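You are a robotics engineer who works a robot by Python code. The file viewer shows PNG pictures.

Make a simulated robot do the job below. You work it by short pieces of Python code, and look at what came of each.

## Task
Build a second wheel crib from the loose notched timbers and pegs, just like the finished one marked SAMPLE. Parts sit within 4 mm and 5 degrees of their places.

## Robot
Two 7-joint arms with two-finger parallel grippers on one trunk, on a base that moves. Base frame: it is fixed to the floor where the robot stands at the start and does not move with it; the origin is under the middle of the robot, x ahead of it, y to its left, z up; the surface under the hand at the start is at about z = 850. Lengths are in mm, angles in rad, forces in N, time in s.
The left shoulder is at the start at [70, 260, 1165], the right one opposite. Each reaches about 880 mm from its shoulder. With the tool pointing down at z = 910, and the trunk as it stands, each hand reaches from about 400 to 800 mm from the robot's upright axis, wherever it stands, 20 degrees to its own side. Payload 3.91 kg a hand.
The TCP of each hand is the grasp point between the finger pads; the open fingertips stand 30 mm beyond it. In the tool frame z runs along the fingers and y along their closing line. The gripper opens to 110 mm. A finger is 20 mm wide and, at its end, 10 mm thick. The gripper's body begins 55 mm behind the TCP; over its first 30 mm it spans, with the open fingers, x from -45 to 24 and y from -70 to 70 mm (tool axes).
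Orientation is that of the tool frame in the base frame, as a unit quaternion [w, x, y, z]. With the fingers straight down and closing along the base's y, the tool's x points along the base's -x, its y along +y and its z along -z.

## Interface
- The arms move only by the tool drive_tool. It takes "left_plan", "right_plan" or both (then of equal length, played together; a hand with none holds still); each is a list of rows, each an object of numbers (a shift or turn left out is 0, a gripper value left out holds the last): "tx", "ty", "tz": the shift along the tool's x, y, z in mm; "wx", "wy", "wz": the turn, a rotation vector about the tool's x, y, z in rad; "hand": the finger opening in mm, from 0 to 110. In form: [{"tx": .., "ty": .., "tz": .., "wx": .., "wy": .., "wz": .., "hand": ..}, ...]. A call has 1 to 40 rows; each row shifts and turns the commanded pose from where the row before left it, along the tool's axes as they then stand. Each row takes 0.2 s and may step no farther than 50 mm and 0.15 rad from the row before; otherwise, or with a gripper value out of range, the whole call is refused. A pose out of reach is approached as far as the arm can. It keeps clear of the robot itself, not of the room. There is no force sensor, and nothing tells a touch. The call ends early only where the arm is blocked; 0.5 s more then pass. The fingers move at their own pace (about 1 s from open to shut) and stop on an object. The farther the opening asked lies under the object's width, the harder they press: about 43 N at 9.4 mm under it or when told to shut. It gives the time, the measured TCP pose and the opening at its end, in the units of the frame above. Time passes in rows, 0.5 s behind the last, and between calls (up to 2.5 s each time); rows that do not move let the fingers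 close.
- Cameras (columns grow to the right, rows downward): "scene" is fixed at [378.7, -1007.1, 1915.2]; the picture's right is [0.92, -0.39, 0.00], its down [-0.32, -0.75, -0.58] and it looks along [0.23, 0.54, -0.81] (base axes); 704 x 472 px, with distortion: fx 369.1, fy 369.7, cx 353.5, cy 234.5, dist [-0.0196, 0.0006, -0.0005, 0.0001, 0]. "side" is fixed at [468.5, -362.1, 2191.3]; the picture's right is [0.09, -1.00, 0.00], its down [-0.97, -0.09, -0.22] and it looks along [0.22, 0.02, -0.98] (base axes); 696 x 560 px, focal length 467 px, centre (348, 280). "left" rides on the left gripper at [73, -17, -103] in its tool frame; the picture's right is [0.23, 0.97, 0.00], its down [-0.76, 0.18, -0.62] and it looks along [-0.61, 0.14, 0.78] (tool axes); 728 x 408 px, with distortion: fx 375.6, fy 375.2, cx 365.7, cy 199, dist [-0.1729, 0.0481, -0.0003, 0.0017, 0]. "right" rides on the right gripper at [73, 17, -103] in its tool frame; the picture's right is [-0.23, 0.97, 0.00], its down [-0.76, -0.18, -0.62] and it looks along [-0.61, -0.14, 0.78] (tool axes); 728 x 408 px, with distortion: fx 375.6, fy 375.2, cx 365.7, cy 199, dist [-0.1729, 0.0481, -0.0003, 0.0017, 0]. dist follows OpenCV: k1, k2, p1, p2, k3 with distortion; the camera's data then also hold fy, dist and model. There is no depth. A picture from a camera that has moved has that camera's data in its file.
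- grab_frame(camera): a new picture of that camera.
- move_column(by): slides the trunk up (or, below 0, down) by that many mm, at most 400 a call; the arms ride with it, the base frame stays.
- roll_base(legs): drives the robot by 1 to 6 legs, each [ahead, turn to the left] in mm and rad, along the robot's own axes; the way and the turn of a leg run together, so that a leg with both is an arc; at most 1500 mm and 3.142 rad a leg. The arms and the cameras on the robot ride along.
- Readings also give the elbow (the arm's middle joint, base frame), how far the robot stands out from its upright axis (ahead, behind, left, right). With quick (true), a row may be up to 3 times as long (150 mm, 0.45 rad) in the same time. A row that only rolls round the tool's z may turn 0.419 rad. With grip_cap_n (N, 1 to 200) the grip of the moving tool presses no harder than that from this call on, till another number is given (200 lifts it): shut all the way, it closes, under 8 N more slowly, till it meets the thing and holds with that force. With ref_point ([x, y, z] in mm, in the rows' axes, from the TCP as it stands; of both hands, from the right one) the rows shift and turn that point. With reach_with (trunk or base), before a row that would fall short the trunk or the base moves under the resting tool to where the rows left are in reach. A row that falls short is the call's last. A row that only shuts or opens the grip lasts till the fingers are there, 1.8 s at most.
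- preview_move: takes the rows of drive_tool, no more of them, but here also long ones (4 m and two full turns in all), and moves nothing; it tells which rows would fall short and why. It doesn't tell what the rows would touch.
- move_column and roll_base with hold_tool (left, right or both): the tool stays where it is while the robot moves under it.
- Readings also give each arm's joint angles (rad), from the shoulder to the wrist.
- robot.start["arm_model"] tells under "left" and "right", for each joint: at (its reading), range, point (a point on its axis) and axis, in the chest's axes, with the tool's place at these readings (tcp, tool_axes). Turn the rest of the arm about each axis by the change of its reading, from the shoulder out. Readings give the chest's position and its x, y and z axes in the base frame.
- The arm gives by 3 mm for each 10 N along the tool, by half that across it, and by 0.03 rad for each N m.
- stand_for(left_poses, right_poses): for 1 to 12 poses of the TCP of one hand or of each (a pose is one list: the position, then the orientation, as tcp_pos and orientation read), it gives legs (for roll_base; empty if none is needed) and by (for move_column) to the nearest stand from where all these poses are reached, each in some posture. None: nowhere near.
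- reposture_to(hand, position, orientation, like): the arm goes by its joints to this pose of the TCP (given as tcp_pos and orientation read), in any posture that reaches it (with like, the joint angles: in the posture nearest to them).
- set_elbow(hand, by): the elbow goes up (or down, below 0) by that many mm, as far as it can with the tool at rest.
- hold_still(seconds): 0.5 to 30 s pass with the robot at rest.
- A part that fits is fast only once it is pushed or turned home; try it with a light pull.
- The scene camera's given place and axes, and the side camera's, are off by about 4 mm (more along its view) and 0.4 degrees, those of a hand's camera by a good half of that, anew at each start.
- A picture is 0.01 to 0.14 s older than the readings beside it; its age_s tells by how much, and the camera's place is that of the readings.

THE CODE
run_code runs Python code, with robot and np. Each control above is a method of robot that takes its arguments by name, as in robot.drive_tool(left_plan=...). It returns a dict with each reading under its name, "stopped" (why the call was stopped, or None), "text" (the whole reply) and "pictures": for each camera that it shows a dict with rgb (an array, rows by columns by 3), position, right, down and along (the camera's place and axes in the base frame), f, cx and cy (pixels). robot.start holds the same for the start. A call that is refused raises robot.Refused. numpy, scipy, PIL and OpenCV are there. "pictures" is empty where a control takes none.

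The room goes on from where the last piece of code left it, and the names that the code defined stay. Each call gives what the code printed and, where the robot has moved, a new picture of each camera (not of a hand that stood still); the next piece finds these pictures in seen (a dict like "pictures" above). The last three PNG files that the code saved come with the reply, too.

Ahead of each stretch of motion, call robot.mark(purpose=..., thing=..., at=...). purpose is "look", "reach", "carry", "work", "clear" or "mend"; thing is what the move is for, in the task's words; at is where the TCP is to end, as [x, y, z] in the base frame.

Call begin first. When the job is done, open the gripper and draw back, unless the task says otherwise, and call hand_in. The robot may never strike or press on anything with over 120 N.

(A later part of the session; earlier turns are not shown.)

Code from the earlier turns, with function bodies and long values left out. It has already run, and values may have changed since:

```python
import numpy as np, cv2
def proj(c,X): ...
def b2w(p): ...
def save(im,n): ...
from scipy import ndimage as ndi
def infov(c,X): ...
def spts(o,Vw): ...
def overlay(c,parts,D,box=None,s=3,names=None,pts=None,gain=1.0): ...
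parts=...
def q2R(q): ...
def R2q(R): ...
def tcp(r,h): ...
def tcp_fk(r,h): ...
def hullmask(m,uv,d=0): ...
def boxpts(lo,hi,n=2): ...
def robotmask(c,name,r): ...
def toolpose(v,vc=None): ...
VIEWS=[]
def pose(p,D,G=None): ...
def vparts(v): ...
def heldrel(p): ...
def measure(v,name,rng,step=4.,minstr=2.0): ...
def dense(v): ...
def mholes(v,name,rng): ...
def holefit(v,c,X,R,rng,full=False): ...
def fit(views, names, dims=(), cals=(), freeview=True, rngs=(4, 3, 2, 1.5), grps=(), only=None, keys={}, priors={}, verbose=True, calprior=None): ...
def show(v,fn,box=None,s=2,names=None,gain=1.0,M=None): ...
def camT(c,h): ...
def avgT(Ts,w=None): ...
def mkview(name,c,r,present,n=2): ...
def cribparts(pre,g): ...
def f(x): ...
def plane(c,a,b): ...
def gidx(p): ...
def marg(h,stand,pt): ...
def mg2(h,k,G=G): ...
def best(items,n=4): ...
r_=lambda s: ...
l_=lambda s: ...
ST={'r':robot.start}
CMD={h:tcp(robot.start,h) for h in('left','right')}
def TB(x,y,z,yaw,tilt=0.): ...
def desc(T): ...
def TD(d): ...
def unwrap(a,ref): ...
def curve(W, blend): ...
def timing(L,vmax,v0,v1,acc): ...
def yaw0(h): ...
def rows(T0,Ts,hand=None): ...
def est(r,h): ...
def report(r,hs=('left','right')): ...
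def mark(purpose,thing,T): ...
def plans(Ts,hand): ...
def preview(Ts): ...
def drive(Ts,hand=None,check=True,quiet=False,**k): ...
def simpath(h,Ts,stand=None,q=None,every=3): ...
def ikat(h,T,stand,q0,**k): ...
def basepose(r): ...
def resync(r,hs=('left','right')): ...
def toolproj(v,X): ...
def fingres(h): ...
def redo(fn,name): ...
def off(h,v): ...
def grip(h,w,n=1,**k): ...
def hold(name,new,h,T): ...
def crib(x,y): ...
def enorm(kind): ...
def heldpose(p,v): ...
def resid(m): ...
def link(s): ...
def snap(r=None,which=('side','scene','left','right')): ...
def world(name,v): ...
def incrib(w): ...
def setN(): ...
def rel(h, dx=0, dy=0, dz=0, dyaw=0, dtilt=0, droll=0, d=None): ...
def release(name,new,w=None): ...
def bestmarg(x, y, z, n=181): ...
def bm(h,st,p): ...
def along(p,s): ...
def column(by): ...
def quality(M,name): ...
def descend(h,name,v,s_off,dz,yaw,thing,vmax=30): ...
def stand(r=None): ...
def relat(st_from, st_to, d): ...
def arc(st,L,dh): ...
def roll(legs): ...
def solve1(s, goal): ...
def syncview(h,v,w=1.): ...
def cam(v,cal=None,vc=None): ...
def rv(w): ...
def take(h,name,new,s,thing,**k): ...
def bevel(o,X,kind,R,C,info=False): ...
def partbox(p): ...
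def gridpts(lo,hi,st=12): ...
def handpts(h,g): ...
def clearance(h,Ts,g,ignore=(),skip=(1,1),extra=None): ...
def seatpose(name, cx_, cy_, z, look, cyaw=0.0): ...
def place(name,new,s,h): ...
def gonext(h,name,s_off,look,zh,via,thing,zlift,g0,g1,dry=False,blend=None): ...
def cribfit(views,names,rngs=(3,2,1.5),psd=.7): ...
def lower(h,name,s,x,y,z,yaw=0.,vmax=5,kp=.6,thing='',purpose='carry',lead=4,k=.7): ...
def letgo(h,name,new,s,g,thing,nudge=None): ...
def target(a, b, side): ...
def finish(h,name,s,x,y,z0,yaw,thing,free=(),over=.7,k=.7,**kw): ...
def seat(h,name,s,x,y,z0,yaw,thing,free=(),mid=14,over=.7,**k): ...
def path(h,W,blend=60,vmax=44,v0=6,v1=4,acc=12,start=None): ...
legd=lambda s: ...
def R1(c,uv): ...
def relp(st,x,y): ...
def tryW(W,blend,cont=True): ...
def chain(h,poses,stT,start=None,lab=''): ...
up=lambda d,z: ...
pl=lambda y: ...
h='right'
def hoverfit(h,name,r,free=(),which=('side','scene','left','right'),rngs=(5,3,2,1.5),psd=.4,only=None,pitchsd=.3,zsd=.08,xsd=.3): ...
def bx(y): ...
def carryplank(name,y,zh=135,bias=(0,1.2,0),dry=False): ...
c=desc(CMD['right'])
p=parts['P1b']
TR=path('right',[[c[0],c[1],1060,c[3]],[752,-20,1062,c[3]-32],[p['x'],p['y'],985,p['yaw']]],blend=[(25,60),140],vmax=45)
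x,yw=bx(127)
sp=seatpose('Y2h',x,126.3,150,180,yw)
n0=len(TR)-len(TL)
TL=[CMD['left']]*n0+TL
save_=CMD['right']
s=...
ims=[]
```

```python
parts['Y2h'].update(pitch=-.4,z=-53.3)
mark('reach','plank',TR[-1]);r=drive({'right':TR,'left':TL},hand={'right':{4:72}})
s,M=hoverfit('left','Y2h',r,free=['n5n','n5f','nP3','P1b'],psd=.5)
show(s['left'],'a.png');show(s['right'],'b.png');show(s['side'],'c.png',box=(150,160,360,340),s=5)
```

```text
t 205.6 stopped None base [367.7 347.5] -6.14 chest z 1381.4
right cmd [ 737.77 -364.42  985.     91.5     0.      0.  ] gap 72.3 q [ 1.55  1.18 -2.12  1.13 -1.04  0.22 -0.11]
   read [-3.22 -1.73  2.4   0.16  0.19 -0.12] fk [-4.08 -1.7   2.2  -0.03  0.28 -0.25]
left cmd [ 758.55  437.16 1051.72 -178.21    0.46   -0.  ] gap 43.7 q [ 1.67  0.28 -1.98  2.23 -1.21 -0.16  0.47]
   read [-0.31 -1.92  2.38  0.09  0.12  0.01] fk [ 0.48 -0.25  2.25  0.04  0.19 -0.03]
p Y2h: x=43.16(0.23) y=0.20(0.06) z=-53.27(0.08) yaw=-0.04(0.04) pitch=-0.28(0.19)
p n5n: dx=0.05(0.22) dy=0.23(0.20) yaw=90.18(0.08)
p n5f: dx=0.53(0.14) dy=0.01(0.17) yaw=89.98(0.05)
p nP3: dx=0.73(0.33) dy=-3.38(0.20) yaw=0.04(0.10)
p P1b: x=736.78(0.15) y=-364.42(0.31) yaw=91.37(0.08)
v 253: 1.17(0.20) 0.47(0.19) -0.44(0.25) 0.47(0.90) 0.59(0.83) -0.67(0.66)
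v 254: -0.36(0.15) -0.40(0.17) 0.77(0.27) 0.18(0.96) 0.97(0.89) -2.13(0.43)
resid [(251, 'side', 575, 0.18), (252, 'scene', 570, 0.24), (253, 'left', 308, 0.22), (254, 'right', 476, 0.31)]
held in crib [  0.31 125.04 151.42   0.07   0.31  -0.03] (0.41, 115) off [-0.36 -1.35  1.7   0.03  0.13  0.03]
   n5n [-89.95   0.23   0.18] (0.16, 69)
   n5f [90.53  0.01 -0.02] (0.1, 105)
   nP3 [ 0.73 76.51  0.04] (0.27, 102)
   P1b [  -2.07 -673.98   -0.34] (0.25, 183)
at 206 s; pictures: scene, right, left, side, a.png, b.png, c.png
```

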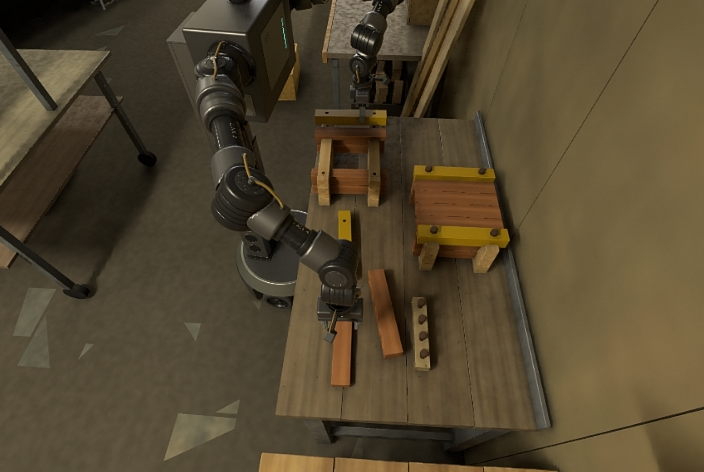

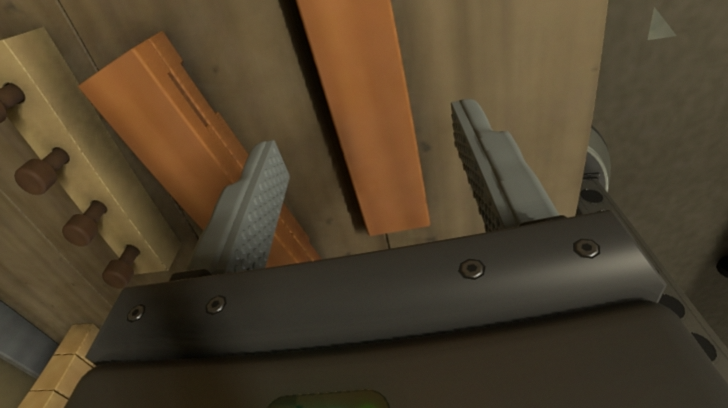

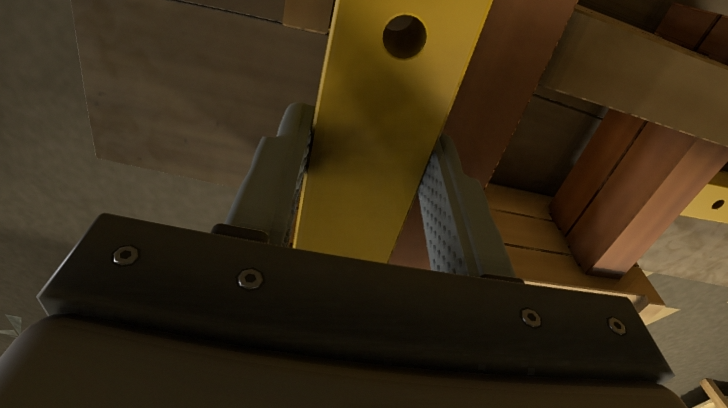

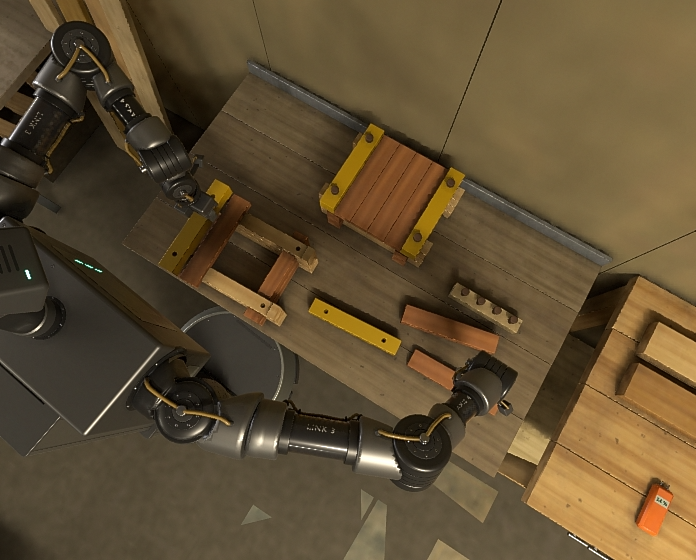

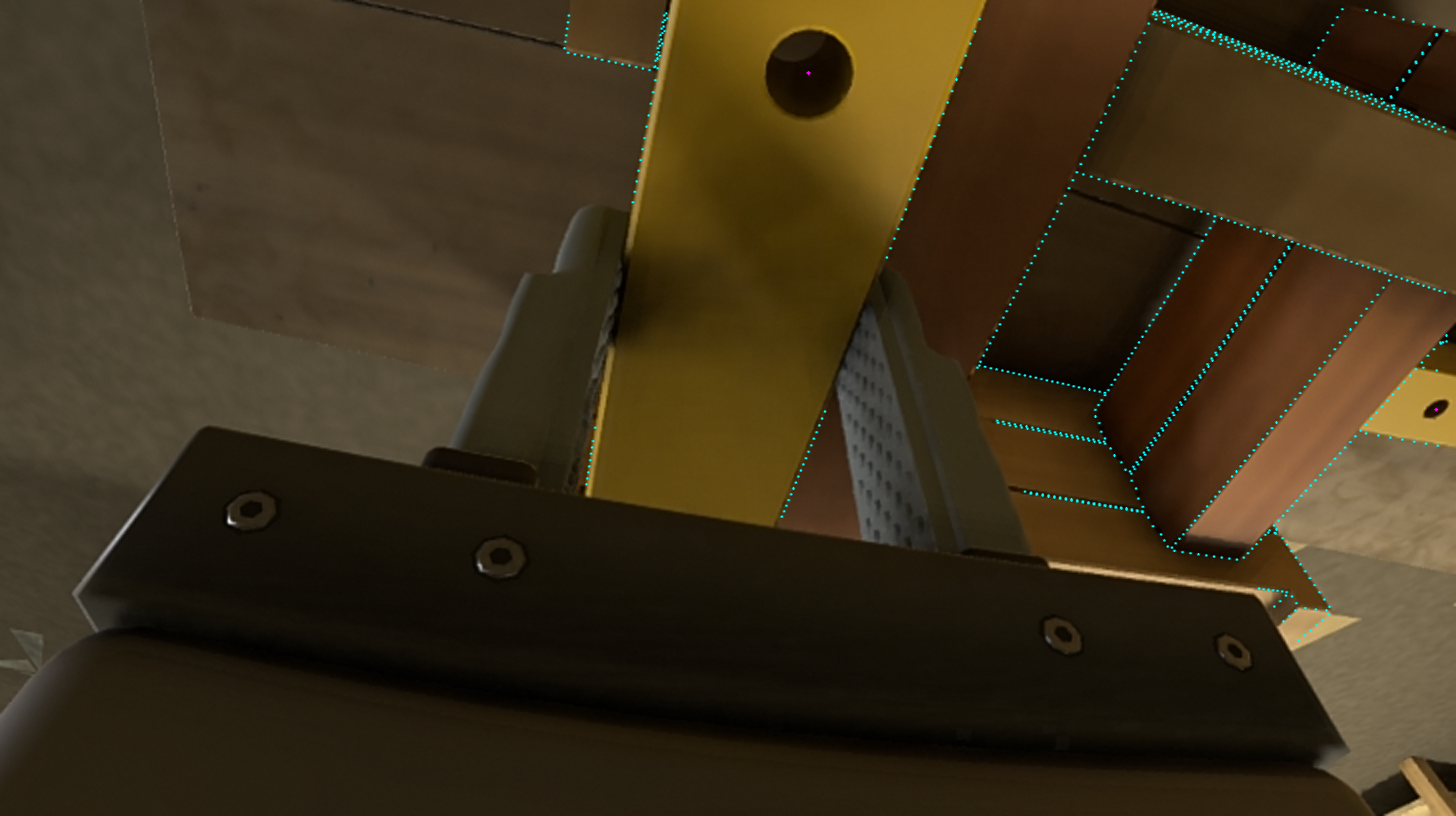

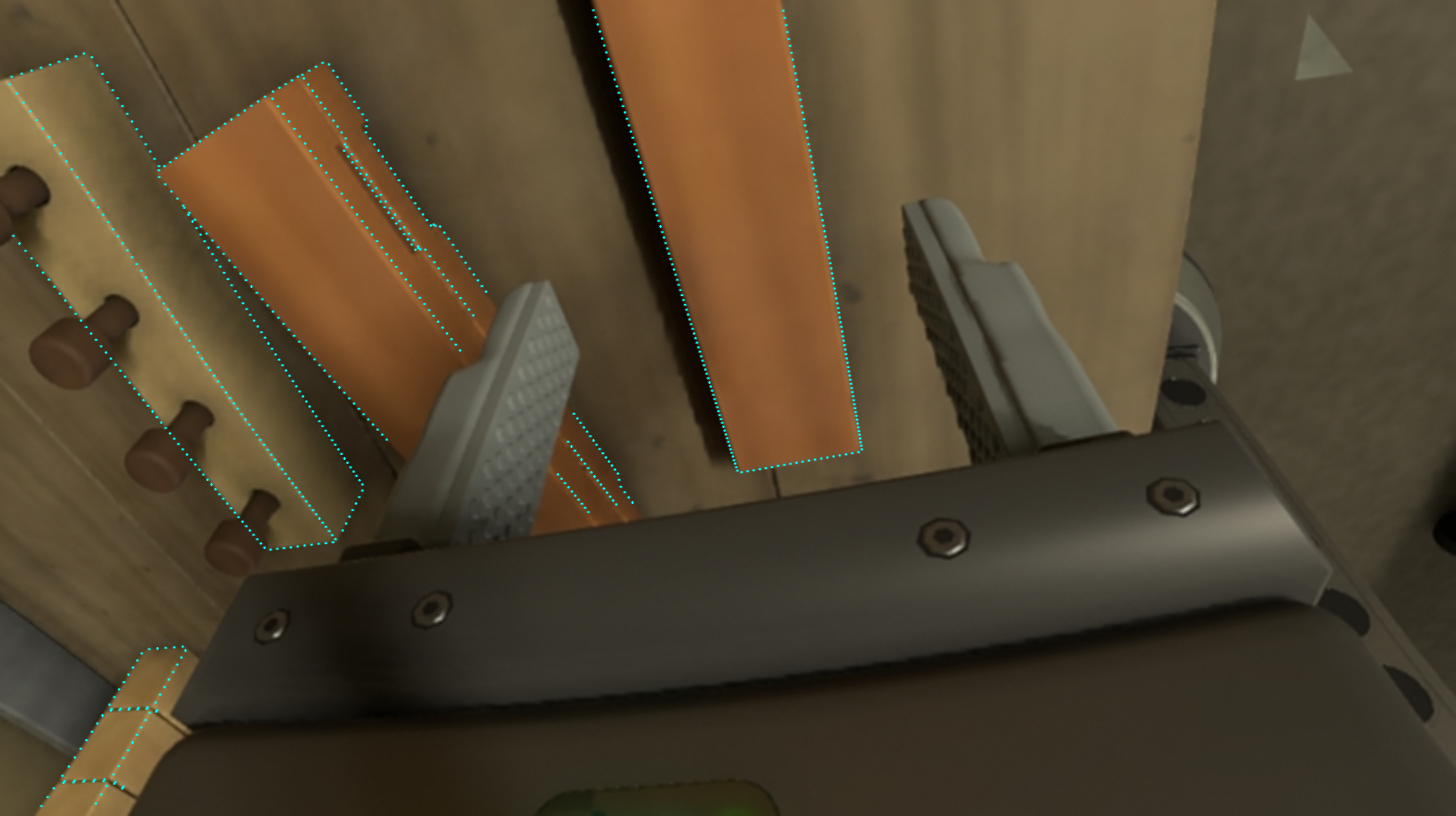

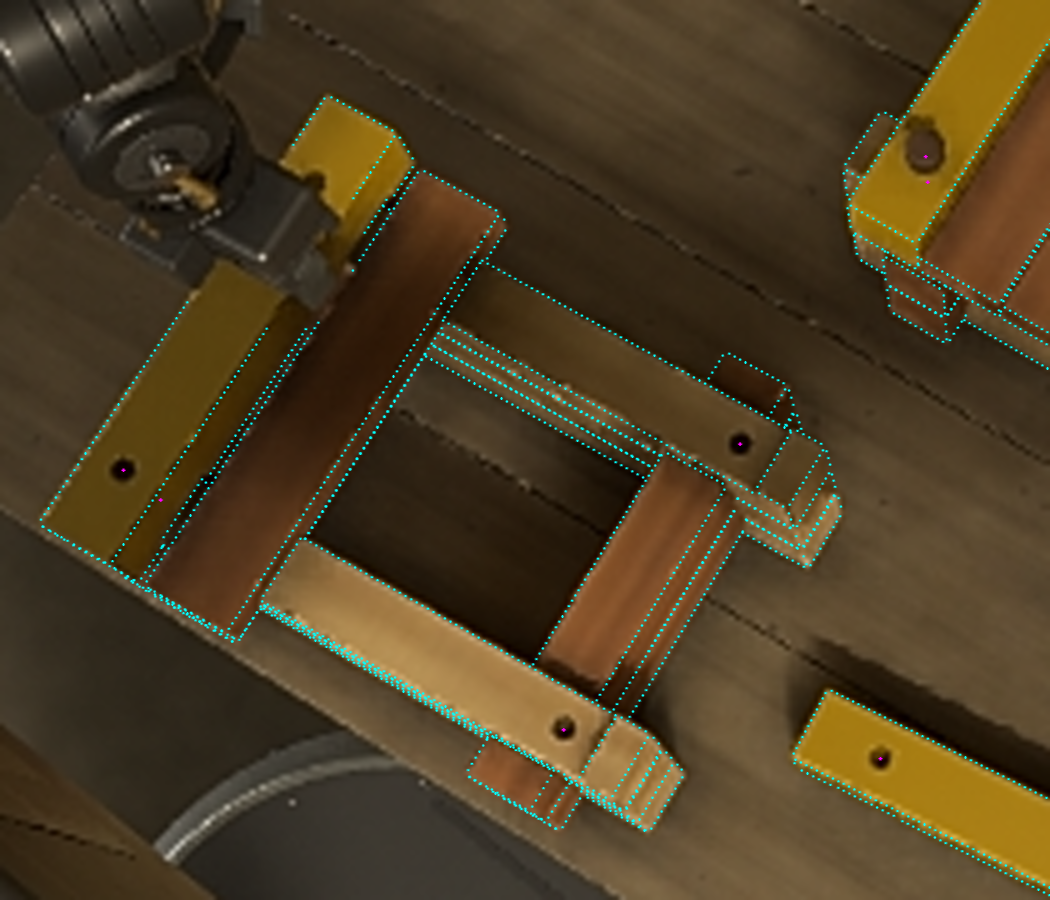

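```python
sR=s['right'];x,yw=bx(127);print(x,yw)
r=lower('left','Y2h',s,x,126.6,132.5,0.,thing='curb',k=.8,lead=3)
s,M=hoverfit('left','Y2h',r,free=['n5n','n5f','nP3'],psd=.25,rngs=(3,2,1.5),which=('side','scene','left'))
show(s['left'],'a.png');show(s['scene'],'b.png',box=(280,80,460,240),s=6)
```

```text
0.11739570287856083 0.07838716921372679
t 207.2 stopped None base [367.7 347.6] -6.14 chest z 1381.4
left cmd [ 758.36  438.48 1032.8  -178.28    0.28   -0.  ] gap 43.7 q [ 1.62  0.28 -2.    2.2  -1.2  -0.21  0.44]
   read [ 0.59 -0.11  0.8   0.15  0.31  0.01] fk [ 0.06 -0.16  1.41  0.03  0.25 -0.06]
p Y2h: x=43.19(0.23) y=0.23(0.05) z=-53.23(0.08) yaw=-0.04(0.04) pitch=-0.21(0.19)
p n5n: dx=0.01(0.16) dy=0.15(0.17) yaw=90.14(0.05)
p n5f: dx=0.57(0.13) dy=0.03(0.15) yaw=89.99(0.04)
p nP3: dx=0.73(0.22) dy=-3.39(0.16) yaw=0.06(0.06)
v 257: -0.21(0.18) -0.16(0.16) -0.53(0.23) 1.32(0.83) 0.06(0.76) -0.10(0.59)
resid [(255, 'side', 579, 0.19), (256, 'scene', 566, 0.23), (257, 'left', 289, 0.24)]
held in crib [  0.47 127.14 131.42   0.07   0.39  -0.07] (0.35, 112) off [-0.13 -0.56  0.65  0.1   0.32  0.07]
   n5n [-89.99   0.15   0.14] (0.17, 66)
   n5f [90.57  0.03 -0.01] (0.08, 99)
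   nP3 [ 0.73 76.49  0.06] (0.29, 131)
at 207 s; pictures: scene, left, side, a.png, b.png
```

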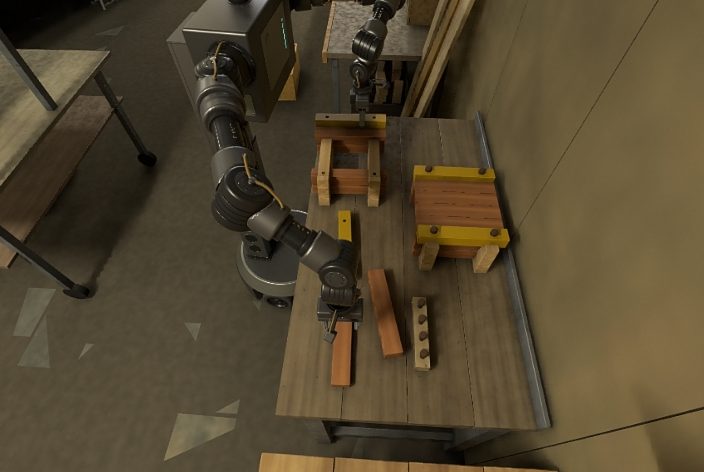

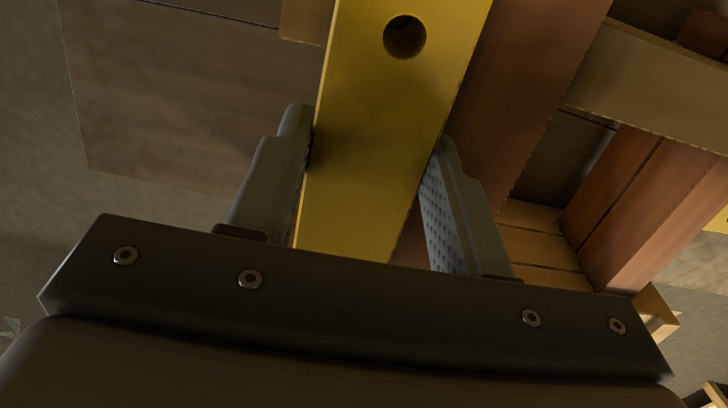

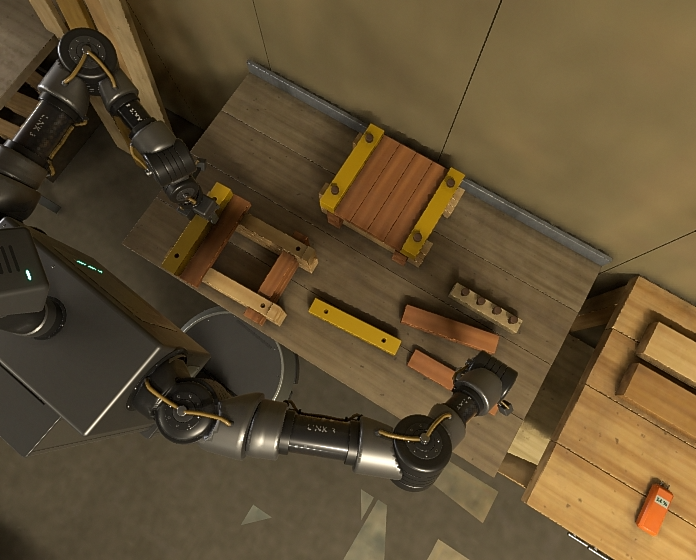

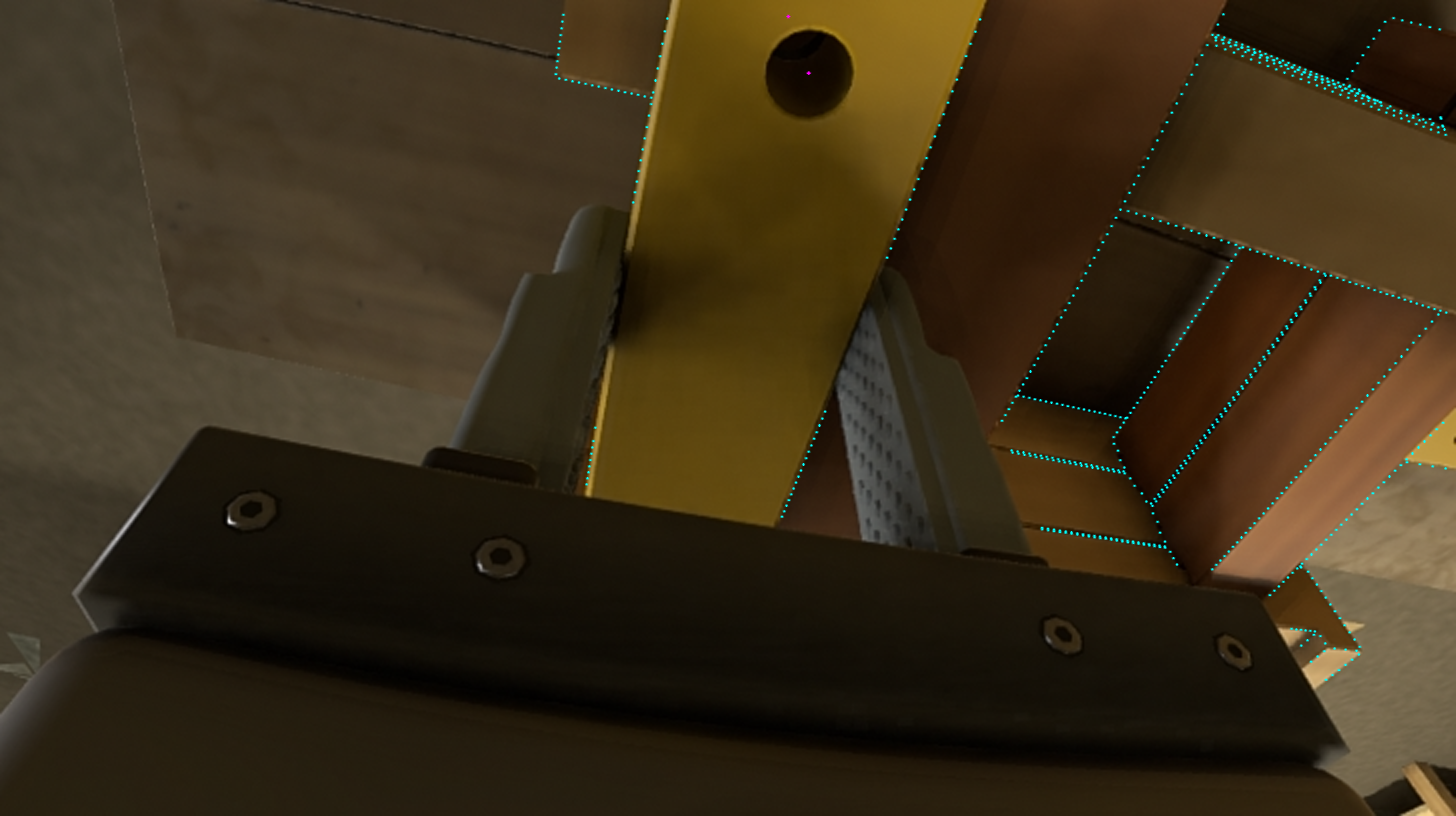

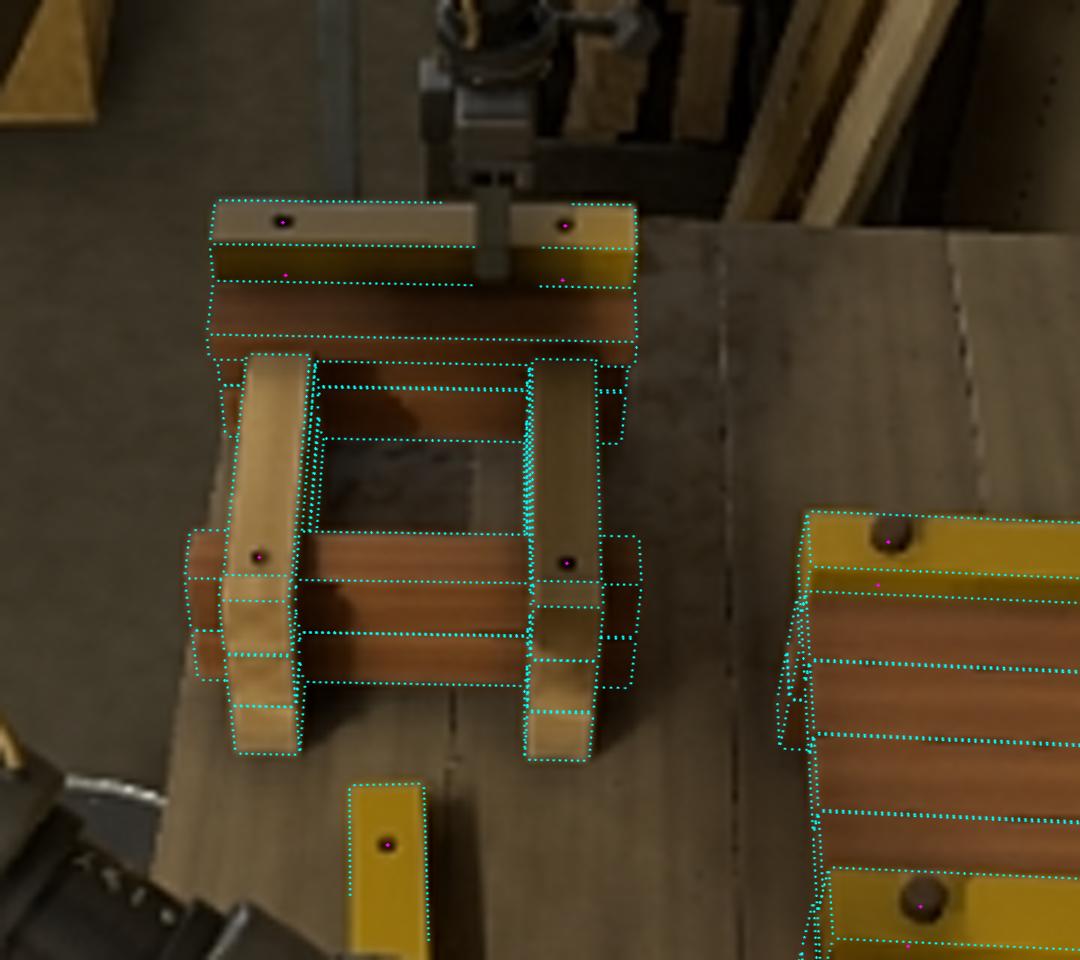

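```python
x,yw=bx(127.6)
s,ok=finish('left','Y2h',s,x+.1,127.9,124,0.,'curb',free=['n5n','n5f','nP3'],k=.7,which=('side','scene','left'))
show(s['left'],'a.png');show(s['scene'],'b.png',box=(280,80,460,240),s=6)
im=s['left']['c']['rgb'][5:70,372:437].astype(float);save(cv2.resize(np.clip((im/60)**.6*255,0,255).astype(np.uint8),None,fx=10,fy=10,interpolation=cv2.INTER_CUBIC),'c.png')
```

```text
t 208.2 stopped None base [367.7 347.6] -6.14 chest z 1381.4
left cmd [ 758.19  439.01 1024.68 -178.35    0.16   -0.  ] gap 43.7 q [ 1.61  0.28 -2.01  2.19 -1.2  -0.22  0.43]
   read [ 0.39 -1.26  2.02  0.11  0.31 -0.02] fk [ 0.2  -0.2   1.95  0.13  0.2   0.07]
p Y2h: x=43.16(0.23) y=0.23(0.05) z=-53.19(0.08) yaw=-0.04(0.04) pitch=-0.30(0.18)
p n5n: dx=0.05(0.14) dy=0.15(0.16) yaw=90.11(0.05)
p n5f: dx=0.53(0.12) dy=-0.03(0.14) yaw=89.99(0.04)
p nP3: dx=0.71(0.22) dy=-3.45(0.16) yaw=0.06(0.06)
v 260: 0.32(0.17) 0.40(0.15) -0.49(0.20) 1.96(0.77) 0.07(0.73) 0.61(0.57)
resid [(258, 'side', 587, 0.19), (259, 'scene', 567, 0.24), (260, 'left', 291, 0.25)]
held in crib [ -0.   126.92 124.37   0.06   0.05  -0.08] (0.34, 116) off [-0.14 -1.33  1.42  0.16  0.19  0.08]
   n5n [-89.95   0.15   0.11] (0.15, 68)
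   n5f [90.53 -0.03 -0.01] (0.07, 111)
   nP3 [ 0.71 76.43  0.06] (0.36, 133)
seated True
at 208 s; pictures: scene, left, side, a.png, b.png, c.png
```

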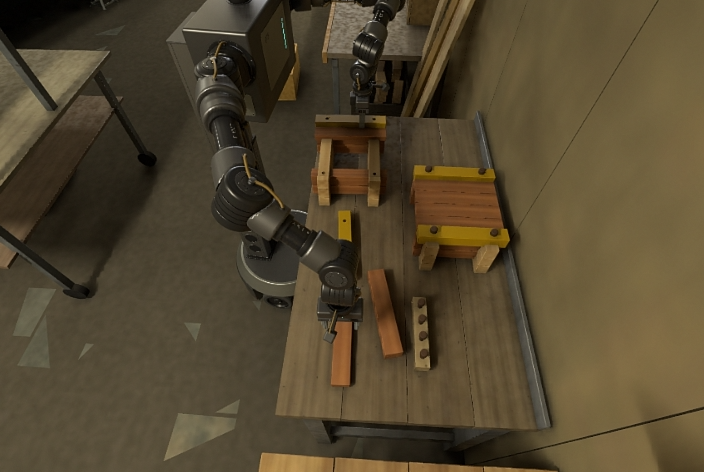

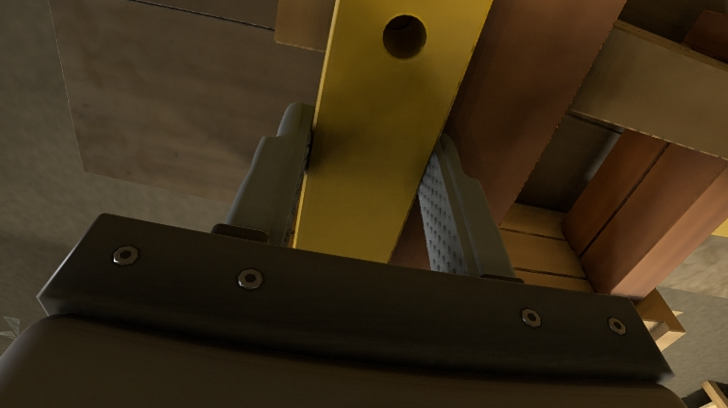

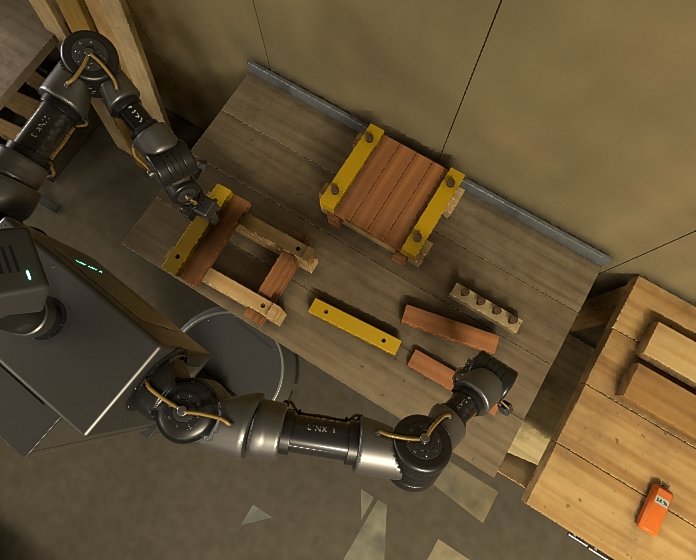

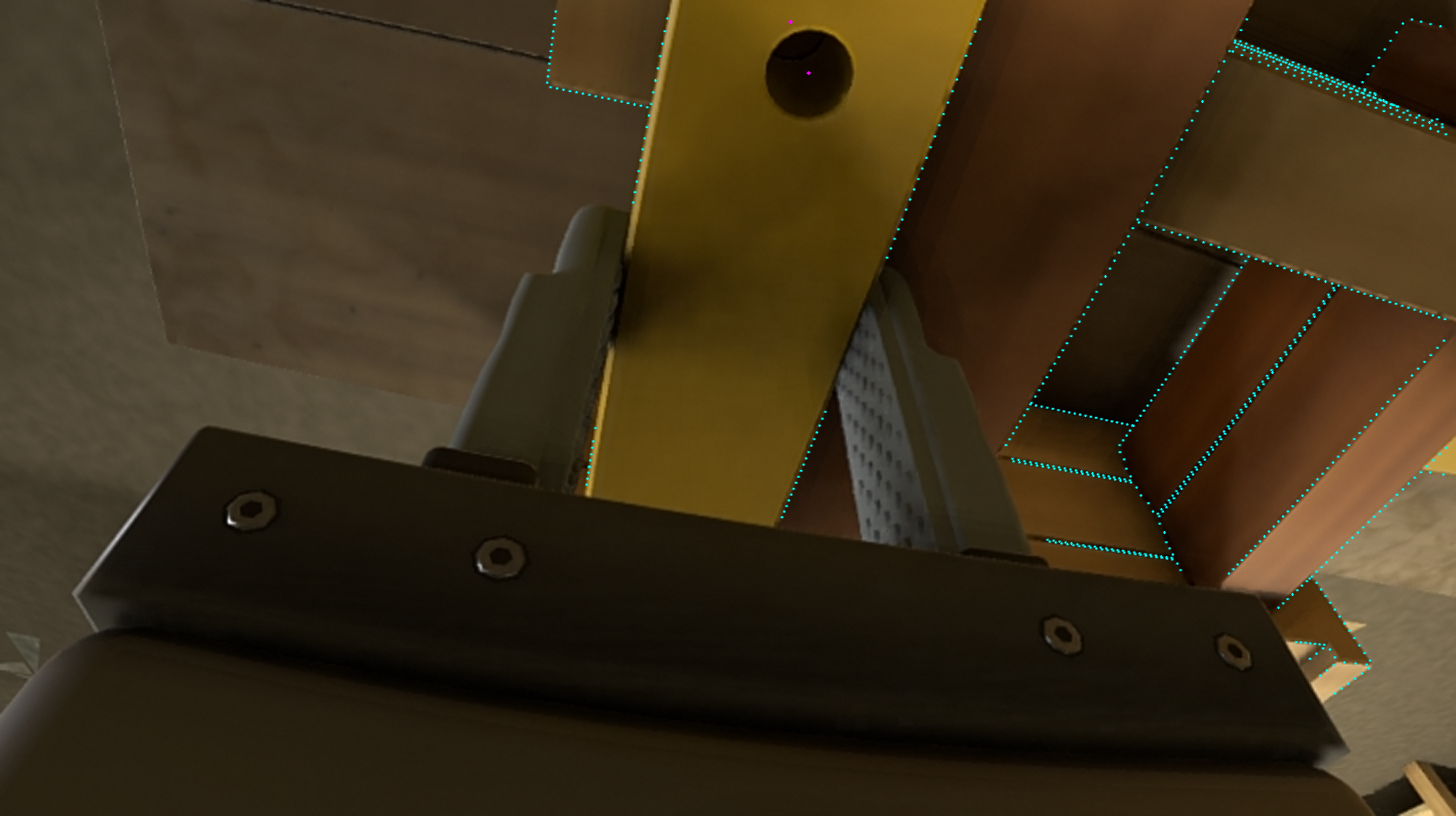

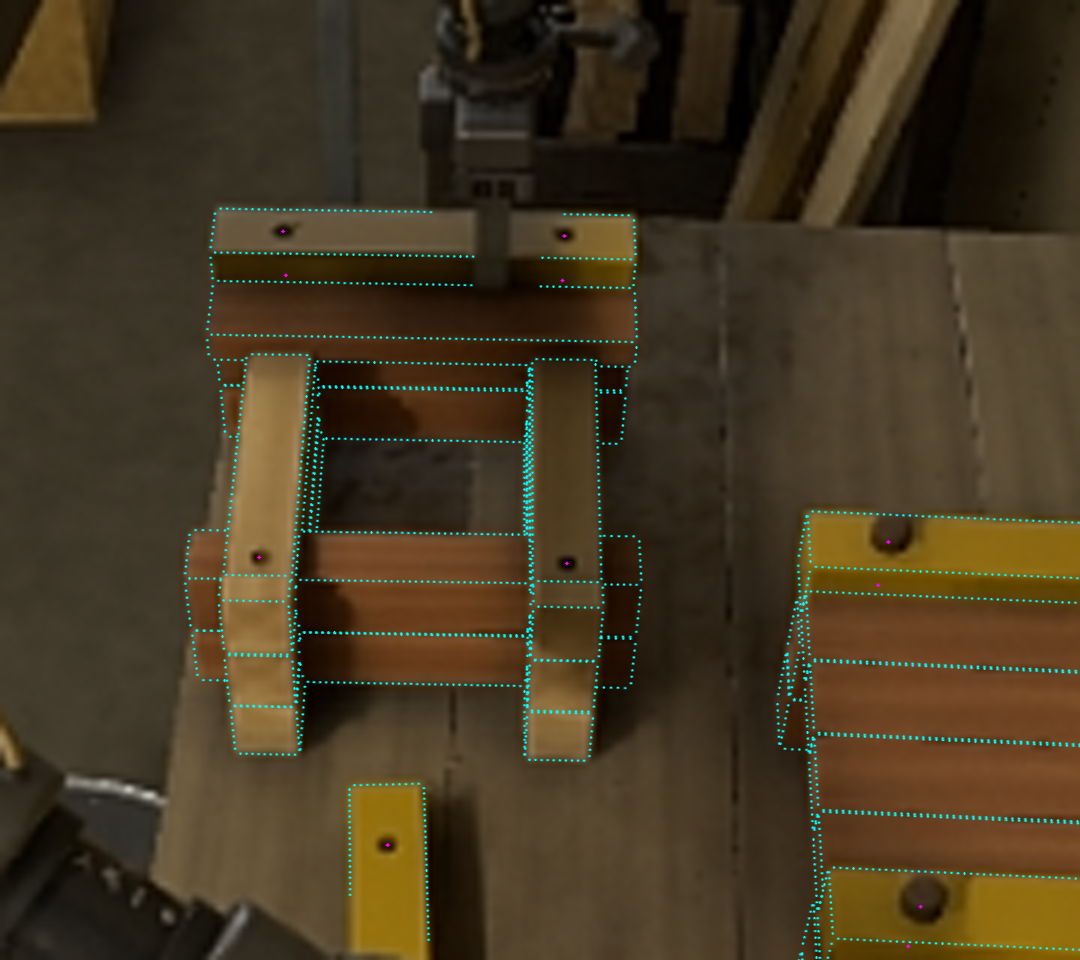

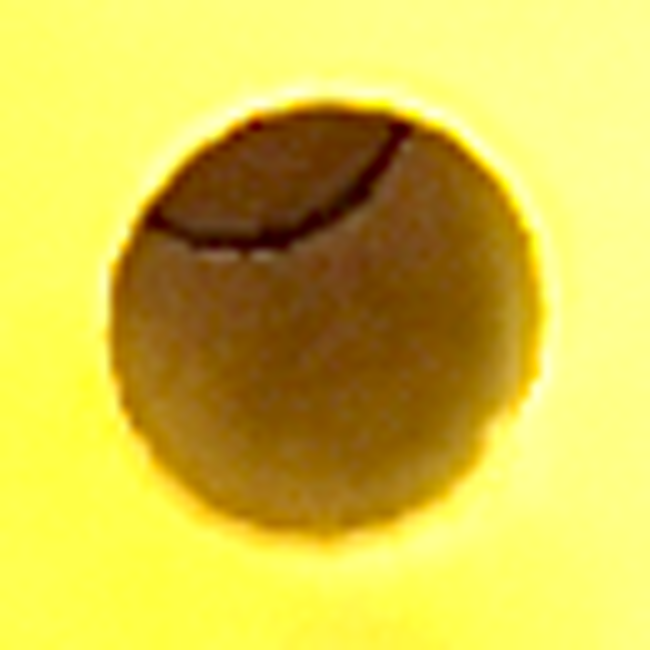

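```python
def big(v,box,s,g=1.):
    x0,y0,x1,y1=box;im=v['c']['rgb'][y0:y1,x0:x1].astype(float)
    return cv2.resize(np.clip(255*(im*g/255)**.75,0,255).astype(np.uint8),None,fx=s,fy=s,interpolation=cv2.INTER_CUBIC)
save(big(VIEWS[254],(0,70,170,300),5,1.3),'a.png');save(big(VIEWS[238],(0,260,130,400),7,1.3),'b.png');save(big(VIEWS[234],(0,60,170,290),5,1.3),'c.png')
```

```text
at 208 s; pictures: a.png, b.png, c.png
```

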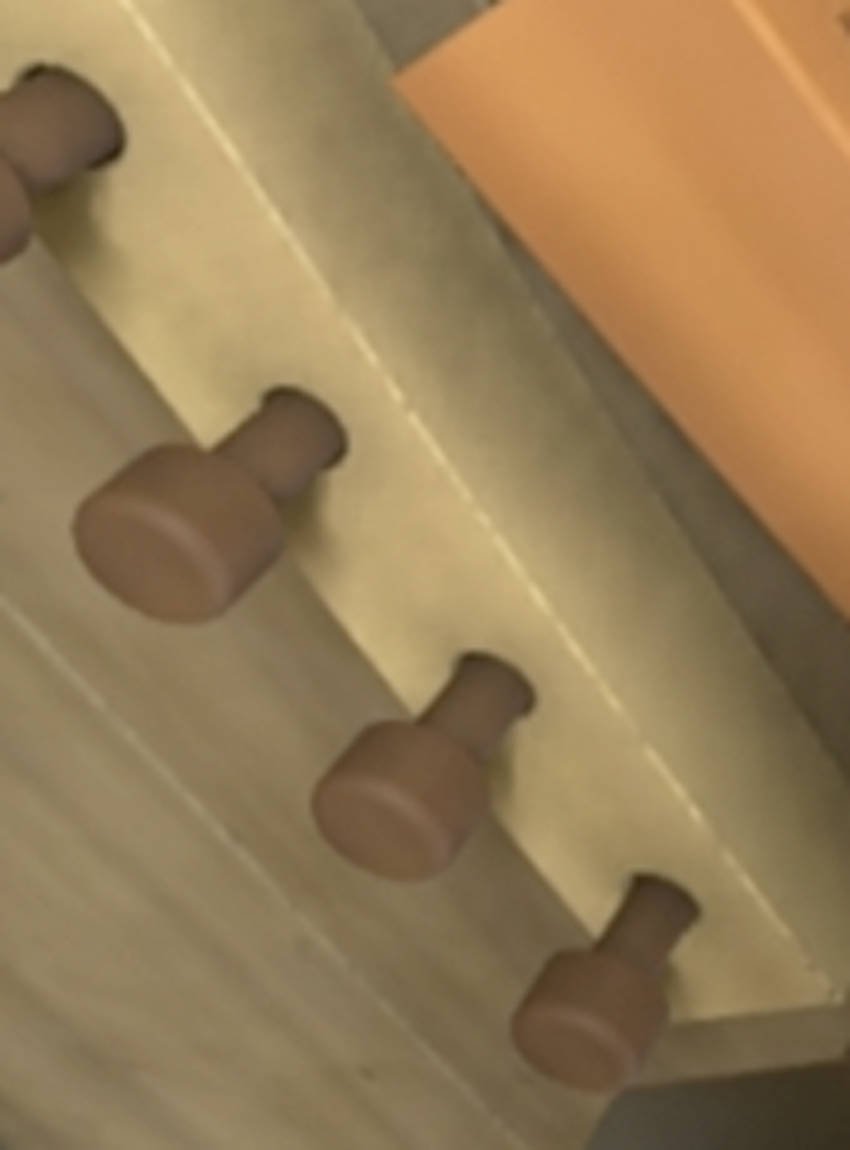

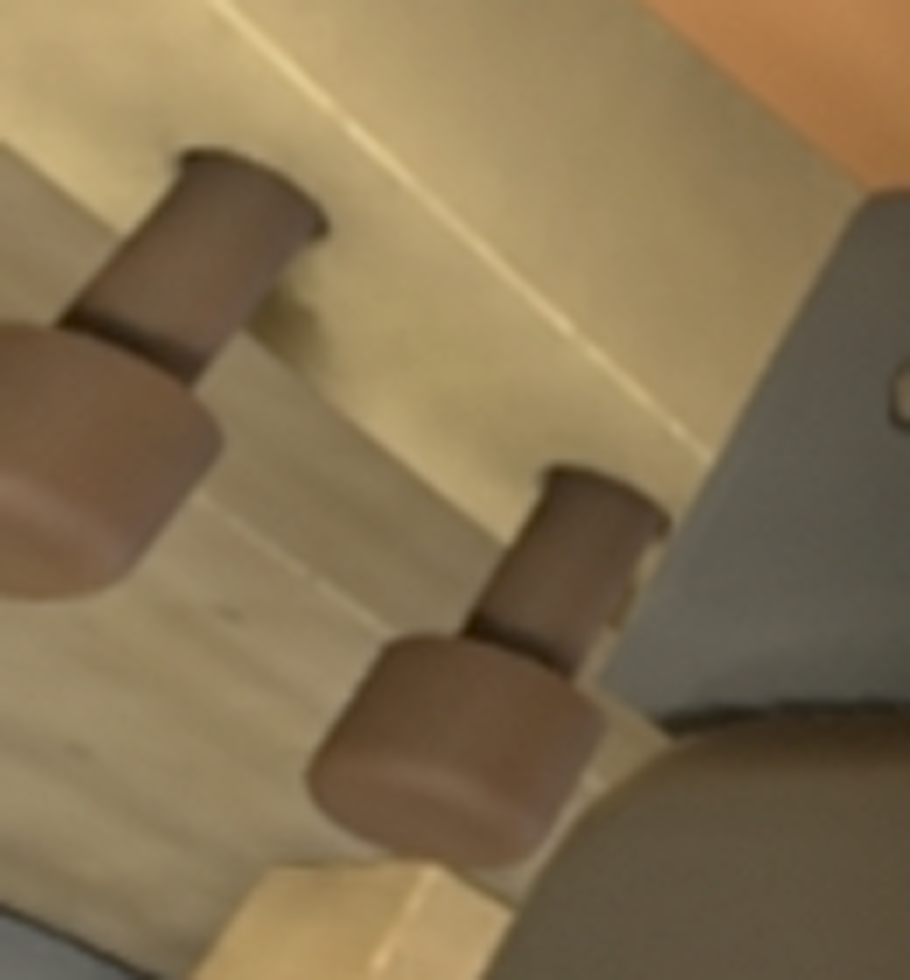

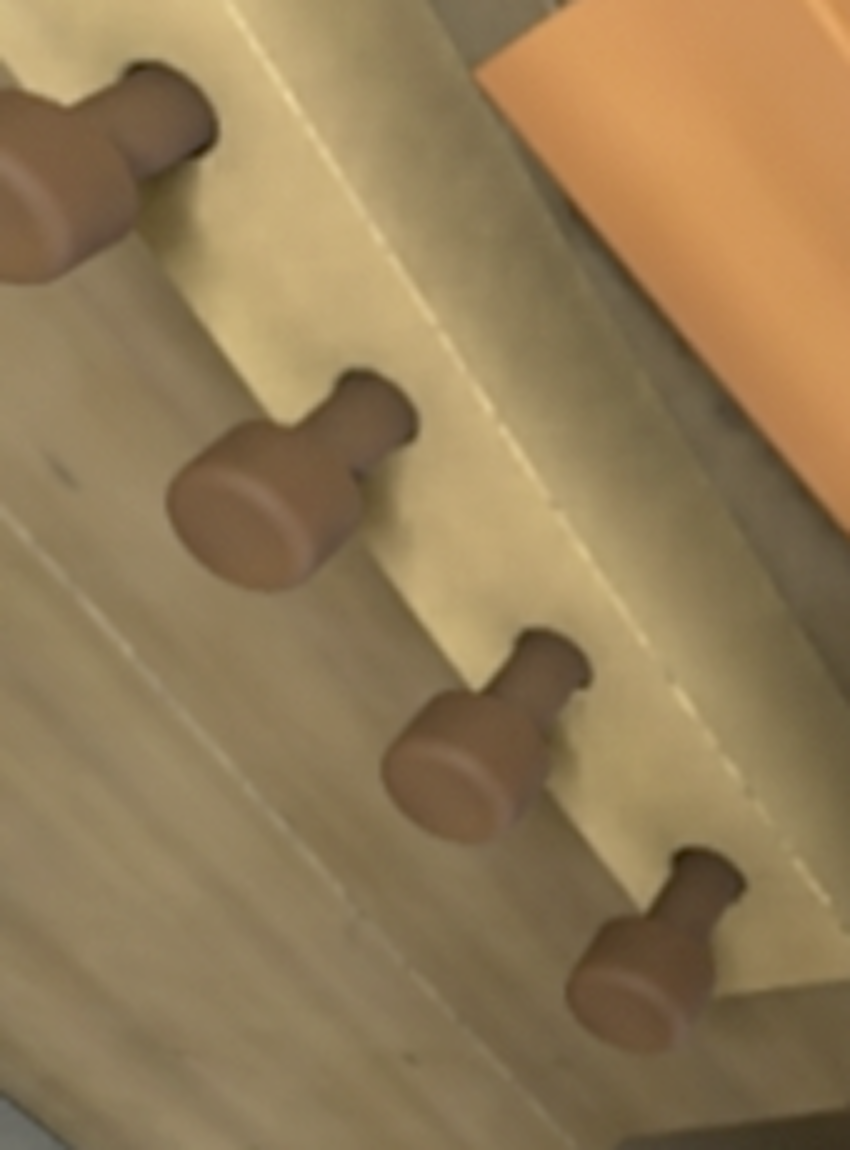

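```python
from scipy.optimize import least_squares
PD=dict(Rh=10.,Hh=14.,Rs=6.,L=52.,bv=.8)
def pegcurve(C,top,ax,PD,s0,s1,tip=False):
    # outline points (3D) of a peg seen from C; top = centre of the head's top, ax = unit vector down the peg; shank from s0 to s1 below the head
    d=C-top;u=d-ax*(d@ax);dist=np.linalg.norm(u);u/=dist;w=np.cross(ax,u);P=[];N=[];K=[]
    def ring(R,z,ang): return top+ax*z+R*(np.outer(np.cos(ang),u)+np.outer(np.sin(ang),w))
    above=(d@ax)<0;b=PD['bv']*.3
    a0=np.arccos(min(PD['Rh']/dist,1))
    far=np.linspace(a0+.25,2*np.pi-a0-.25,12);near=np.r_[np.linspace(-a0+.25,-.75,3),np.linspace(.75,a0-.25,3)] if a0>1.05 else np.array([-a0/2,a0/2])
    for ang,z,k in((far,b,'top'),(near,PD['Hh']-b,'under')):
        P.append(ring(PD['Rh']-b,z,ang));N.append(ring(PD['Rh']-b,z,ang+.01)-P[-1]);K+=[k]*len(ang)
    for sg in(1,-1):
        for z in np.linspace(2.5,PD['Hh']-2.5,4): P.append(ring(PD['Rh'],z,np.array([sg*a0])));N.append(ax[None]*.1);K.append('side')
        a1=np.arccos(min(PD['Rs']/dist,1))
        if s1>s0:
            for z in np.arange(s0,s1,2.): P.append(ring(PD['Rs'],PD['Hh']+z,np.array([sg*a1])));N.append(ax[None]*.1);K.append('shank')
    return np.concatenate(P),np.concatenate(N),np.array(K)
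def edgept(v,c,X,T,rng,minstr=2.5):
    uv=proj(c,X);t=proj(c,X+T)-uv;t/=np.linalg.norm(t,axis=1,keepdims=True)+1e-12;n=np.c_[-t[:,1],t[:,0]]
    o=np.arange(-rng-1.5,rng+1.51,.1);G=0
    for i in range(3):
        I=0
        for e in(-.7,0,.7):
            Q=uv[:,None]+o[None,:,None]*n[:,None]+e*t[:,None];I=I+ndi.map_coordinates(v['sm'][i],[Q[...,1],Q[...,0]],order=3,prefilter=False,mode='nearest')/3
        G=G+(ndi.gaussian_filter1d(I,6,axis=1,order=1,mode='nearest')*10)**2
    G=np.sqrt(G);G[:,np.abs(o)>rng]=0;j=G.argmax(1);ok=(G.max(1)>minstr)&(np.abs(o[j])<rng-.15)&infov(c,X)
    return uv+o[j][:,None]*n,n,ok
def pegvis(C,X,K,top,ax,PD):
    # shank points hidden behind the head
    ok=np.ones(len(X),bool)
    for i in np.nonzero(K=='shank')[0]:
        d=C-X[i];zz=(X[i]-top)@ax;den=-(d@ax)
        if den>1e-6:
            for z in(PD['Hh'],PD['Hh']/2,0):
                q=X[i]+d*(zz-z)/den-top-ax*z
                if np.linalg.norm(q)<PD['Rh']+1.2: ok[i]=False
    return ok
DN=np.array([0,0,-1.])
PG={i:np.array([962.8,-340.5+y,917.]) for i,y in enumerate((78,26,-26,-78))}
def pegshow(v,items,box,s,fn=None,g=1.3):
    im=big(v,box,s,g);c=cam(v)
    for top,ax,s0,s1 in items:
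        X,T,K=pegcurve(c['position'],top,ax,PD,s0,s1);X=X[pegvis(c['position'],X,K,top,ax,PD)]
        for uv in proj(c,X): cv2.circle(im,tuple(np.round(((uv-box[:2]+.5)*s-.5)*8).astype(int).tolist()),14,(0,255,255),-1,cv2.LINE_AA,3)
    if fn: save(im,fn)
    return im
pegshow(VIEWS[254],[(b2w(p),DN,0,17) for p in PG.values()],(0,70,170,300),5,'a.png');pegshow(VIEWS[238],[(b2w(p),DN,0,17) for p in PG.values()],(0,260,130,400),7,'b.png')
pegshow(VIEWS[251],[(b2w(p),DN,0,17) for p in PG.values()],(440,275,530,340),10,'c.png')
```

```text
at 208 s; pictures: a.png, b.png, c.png
```

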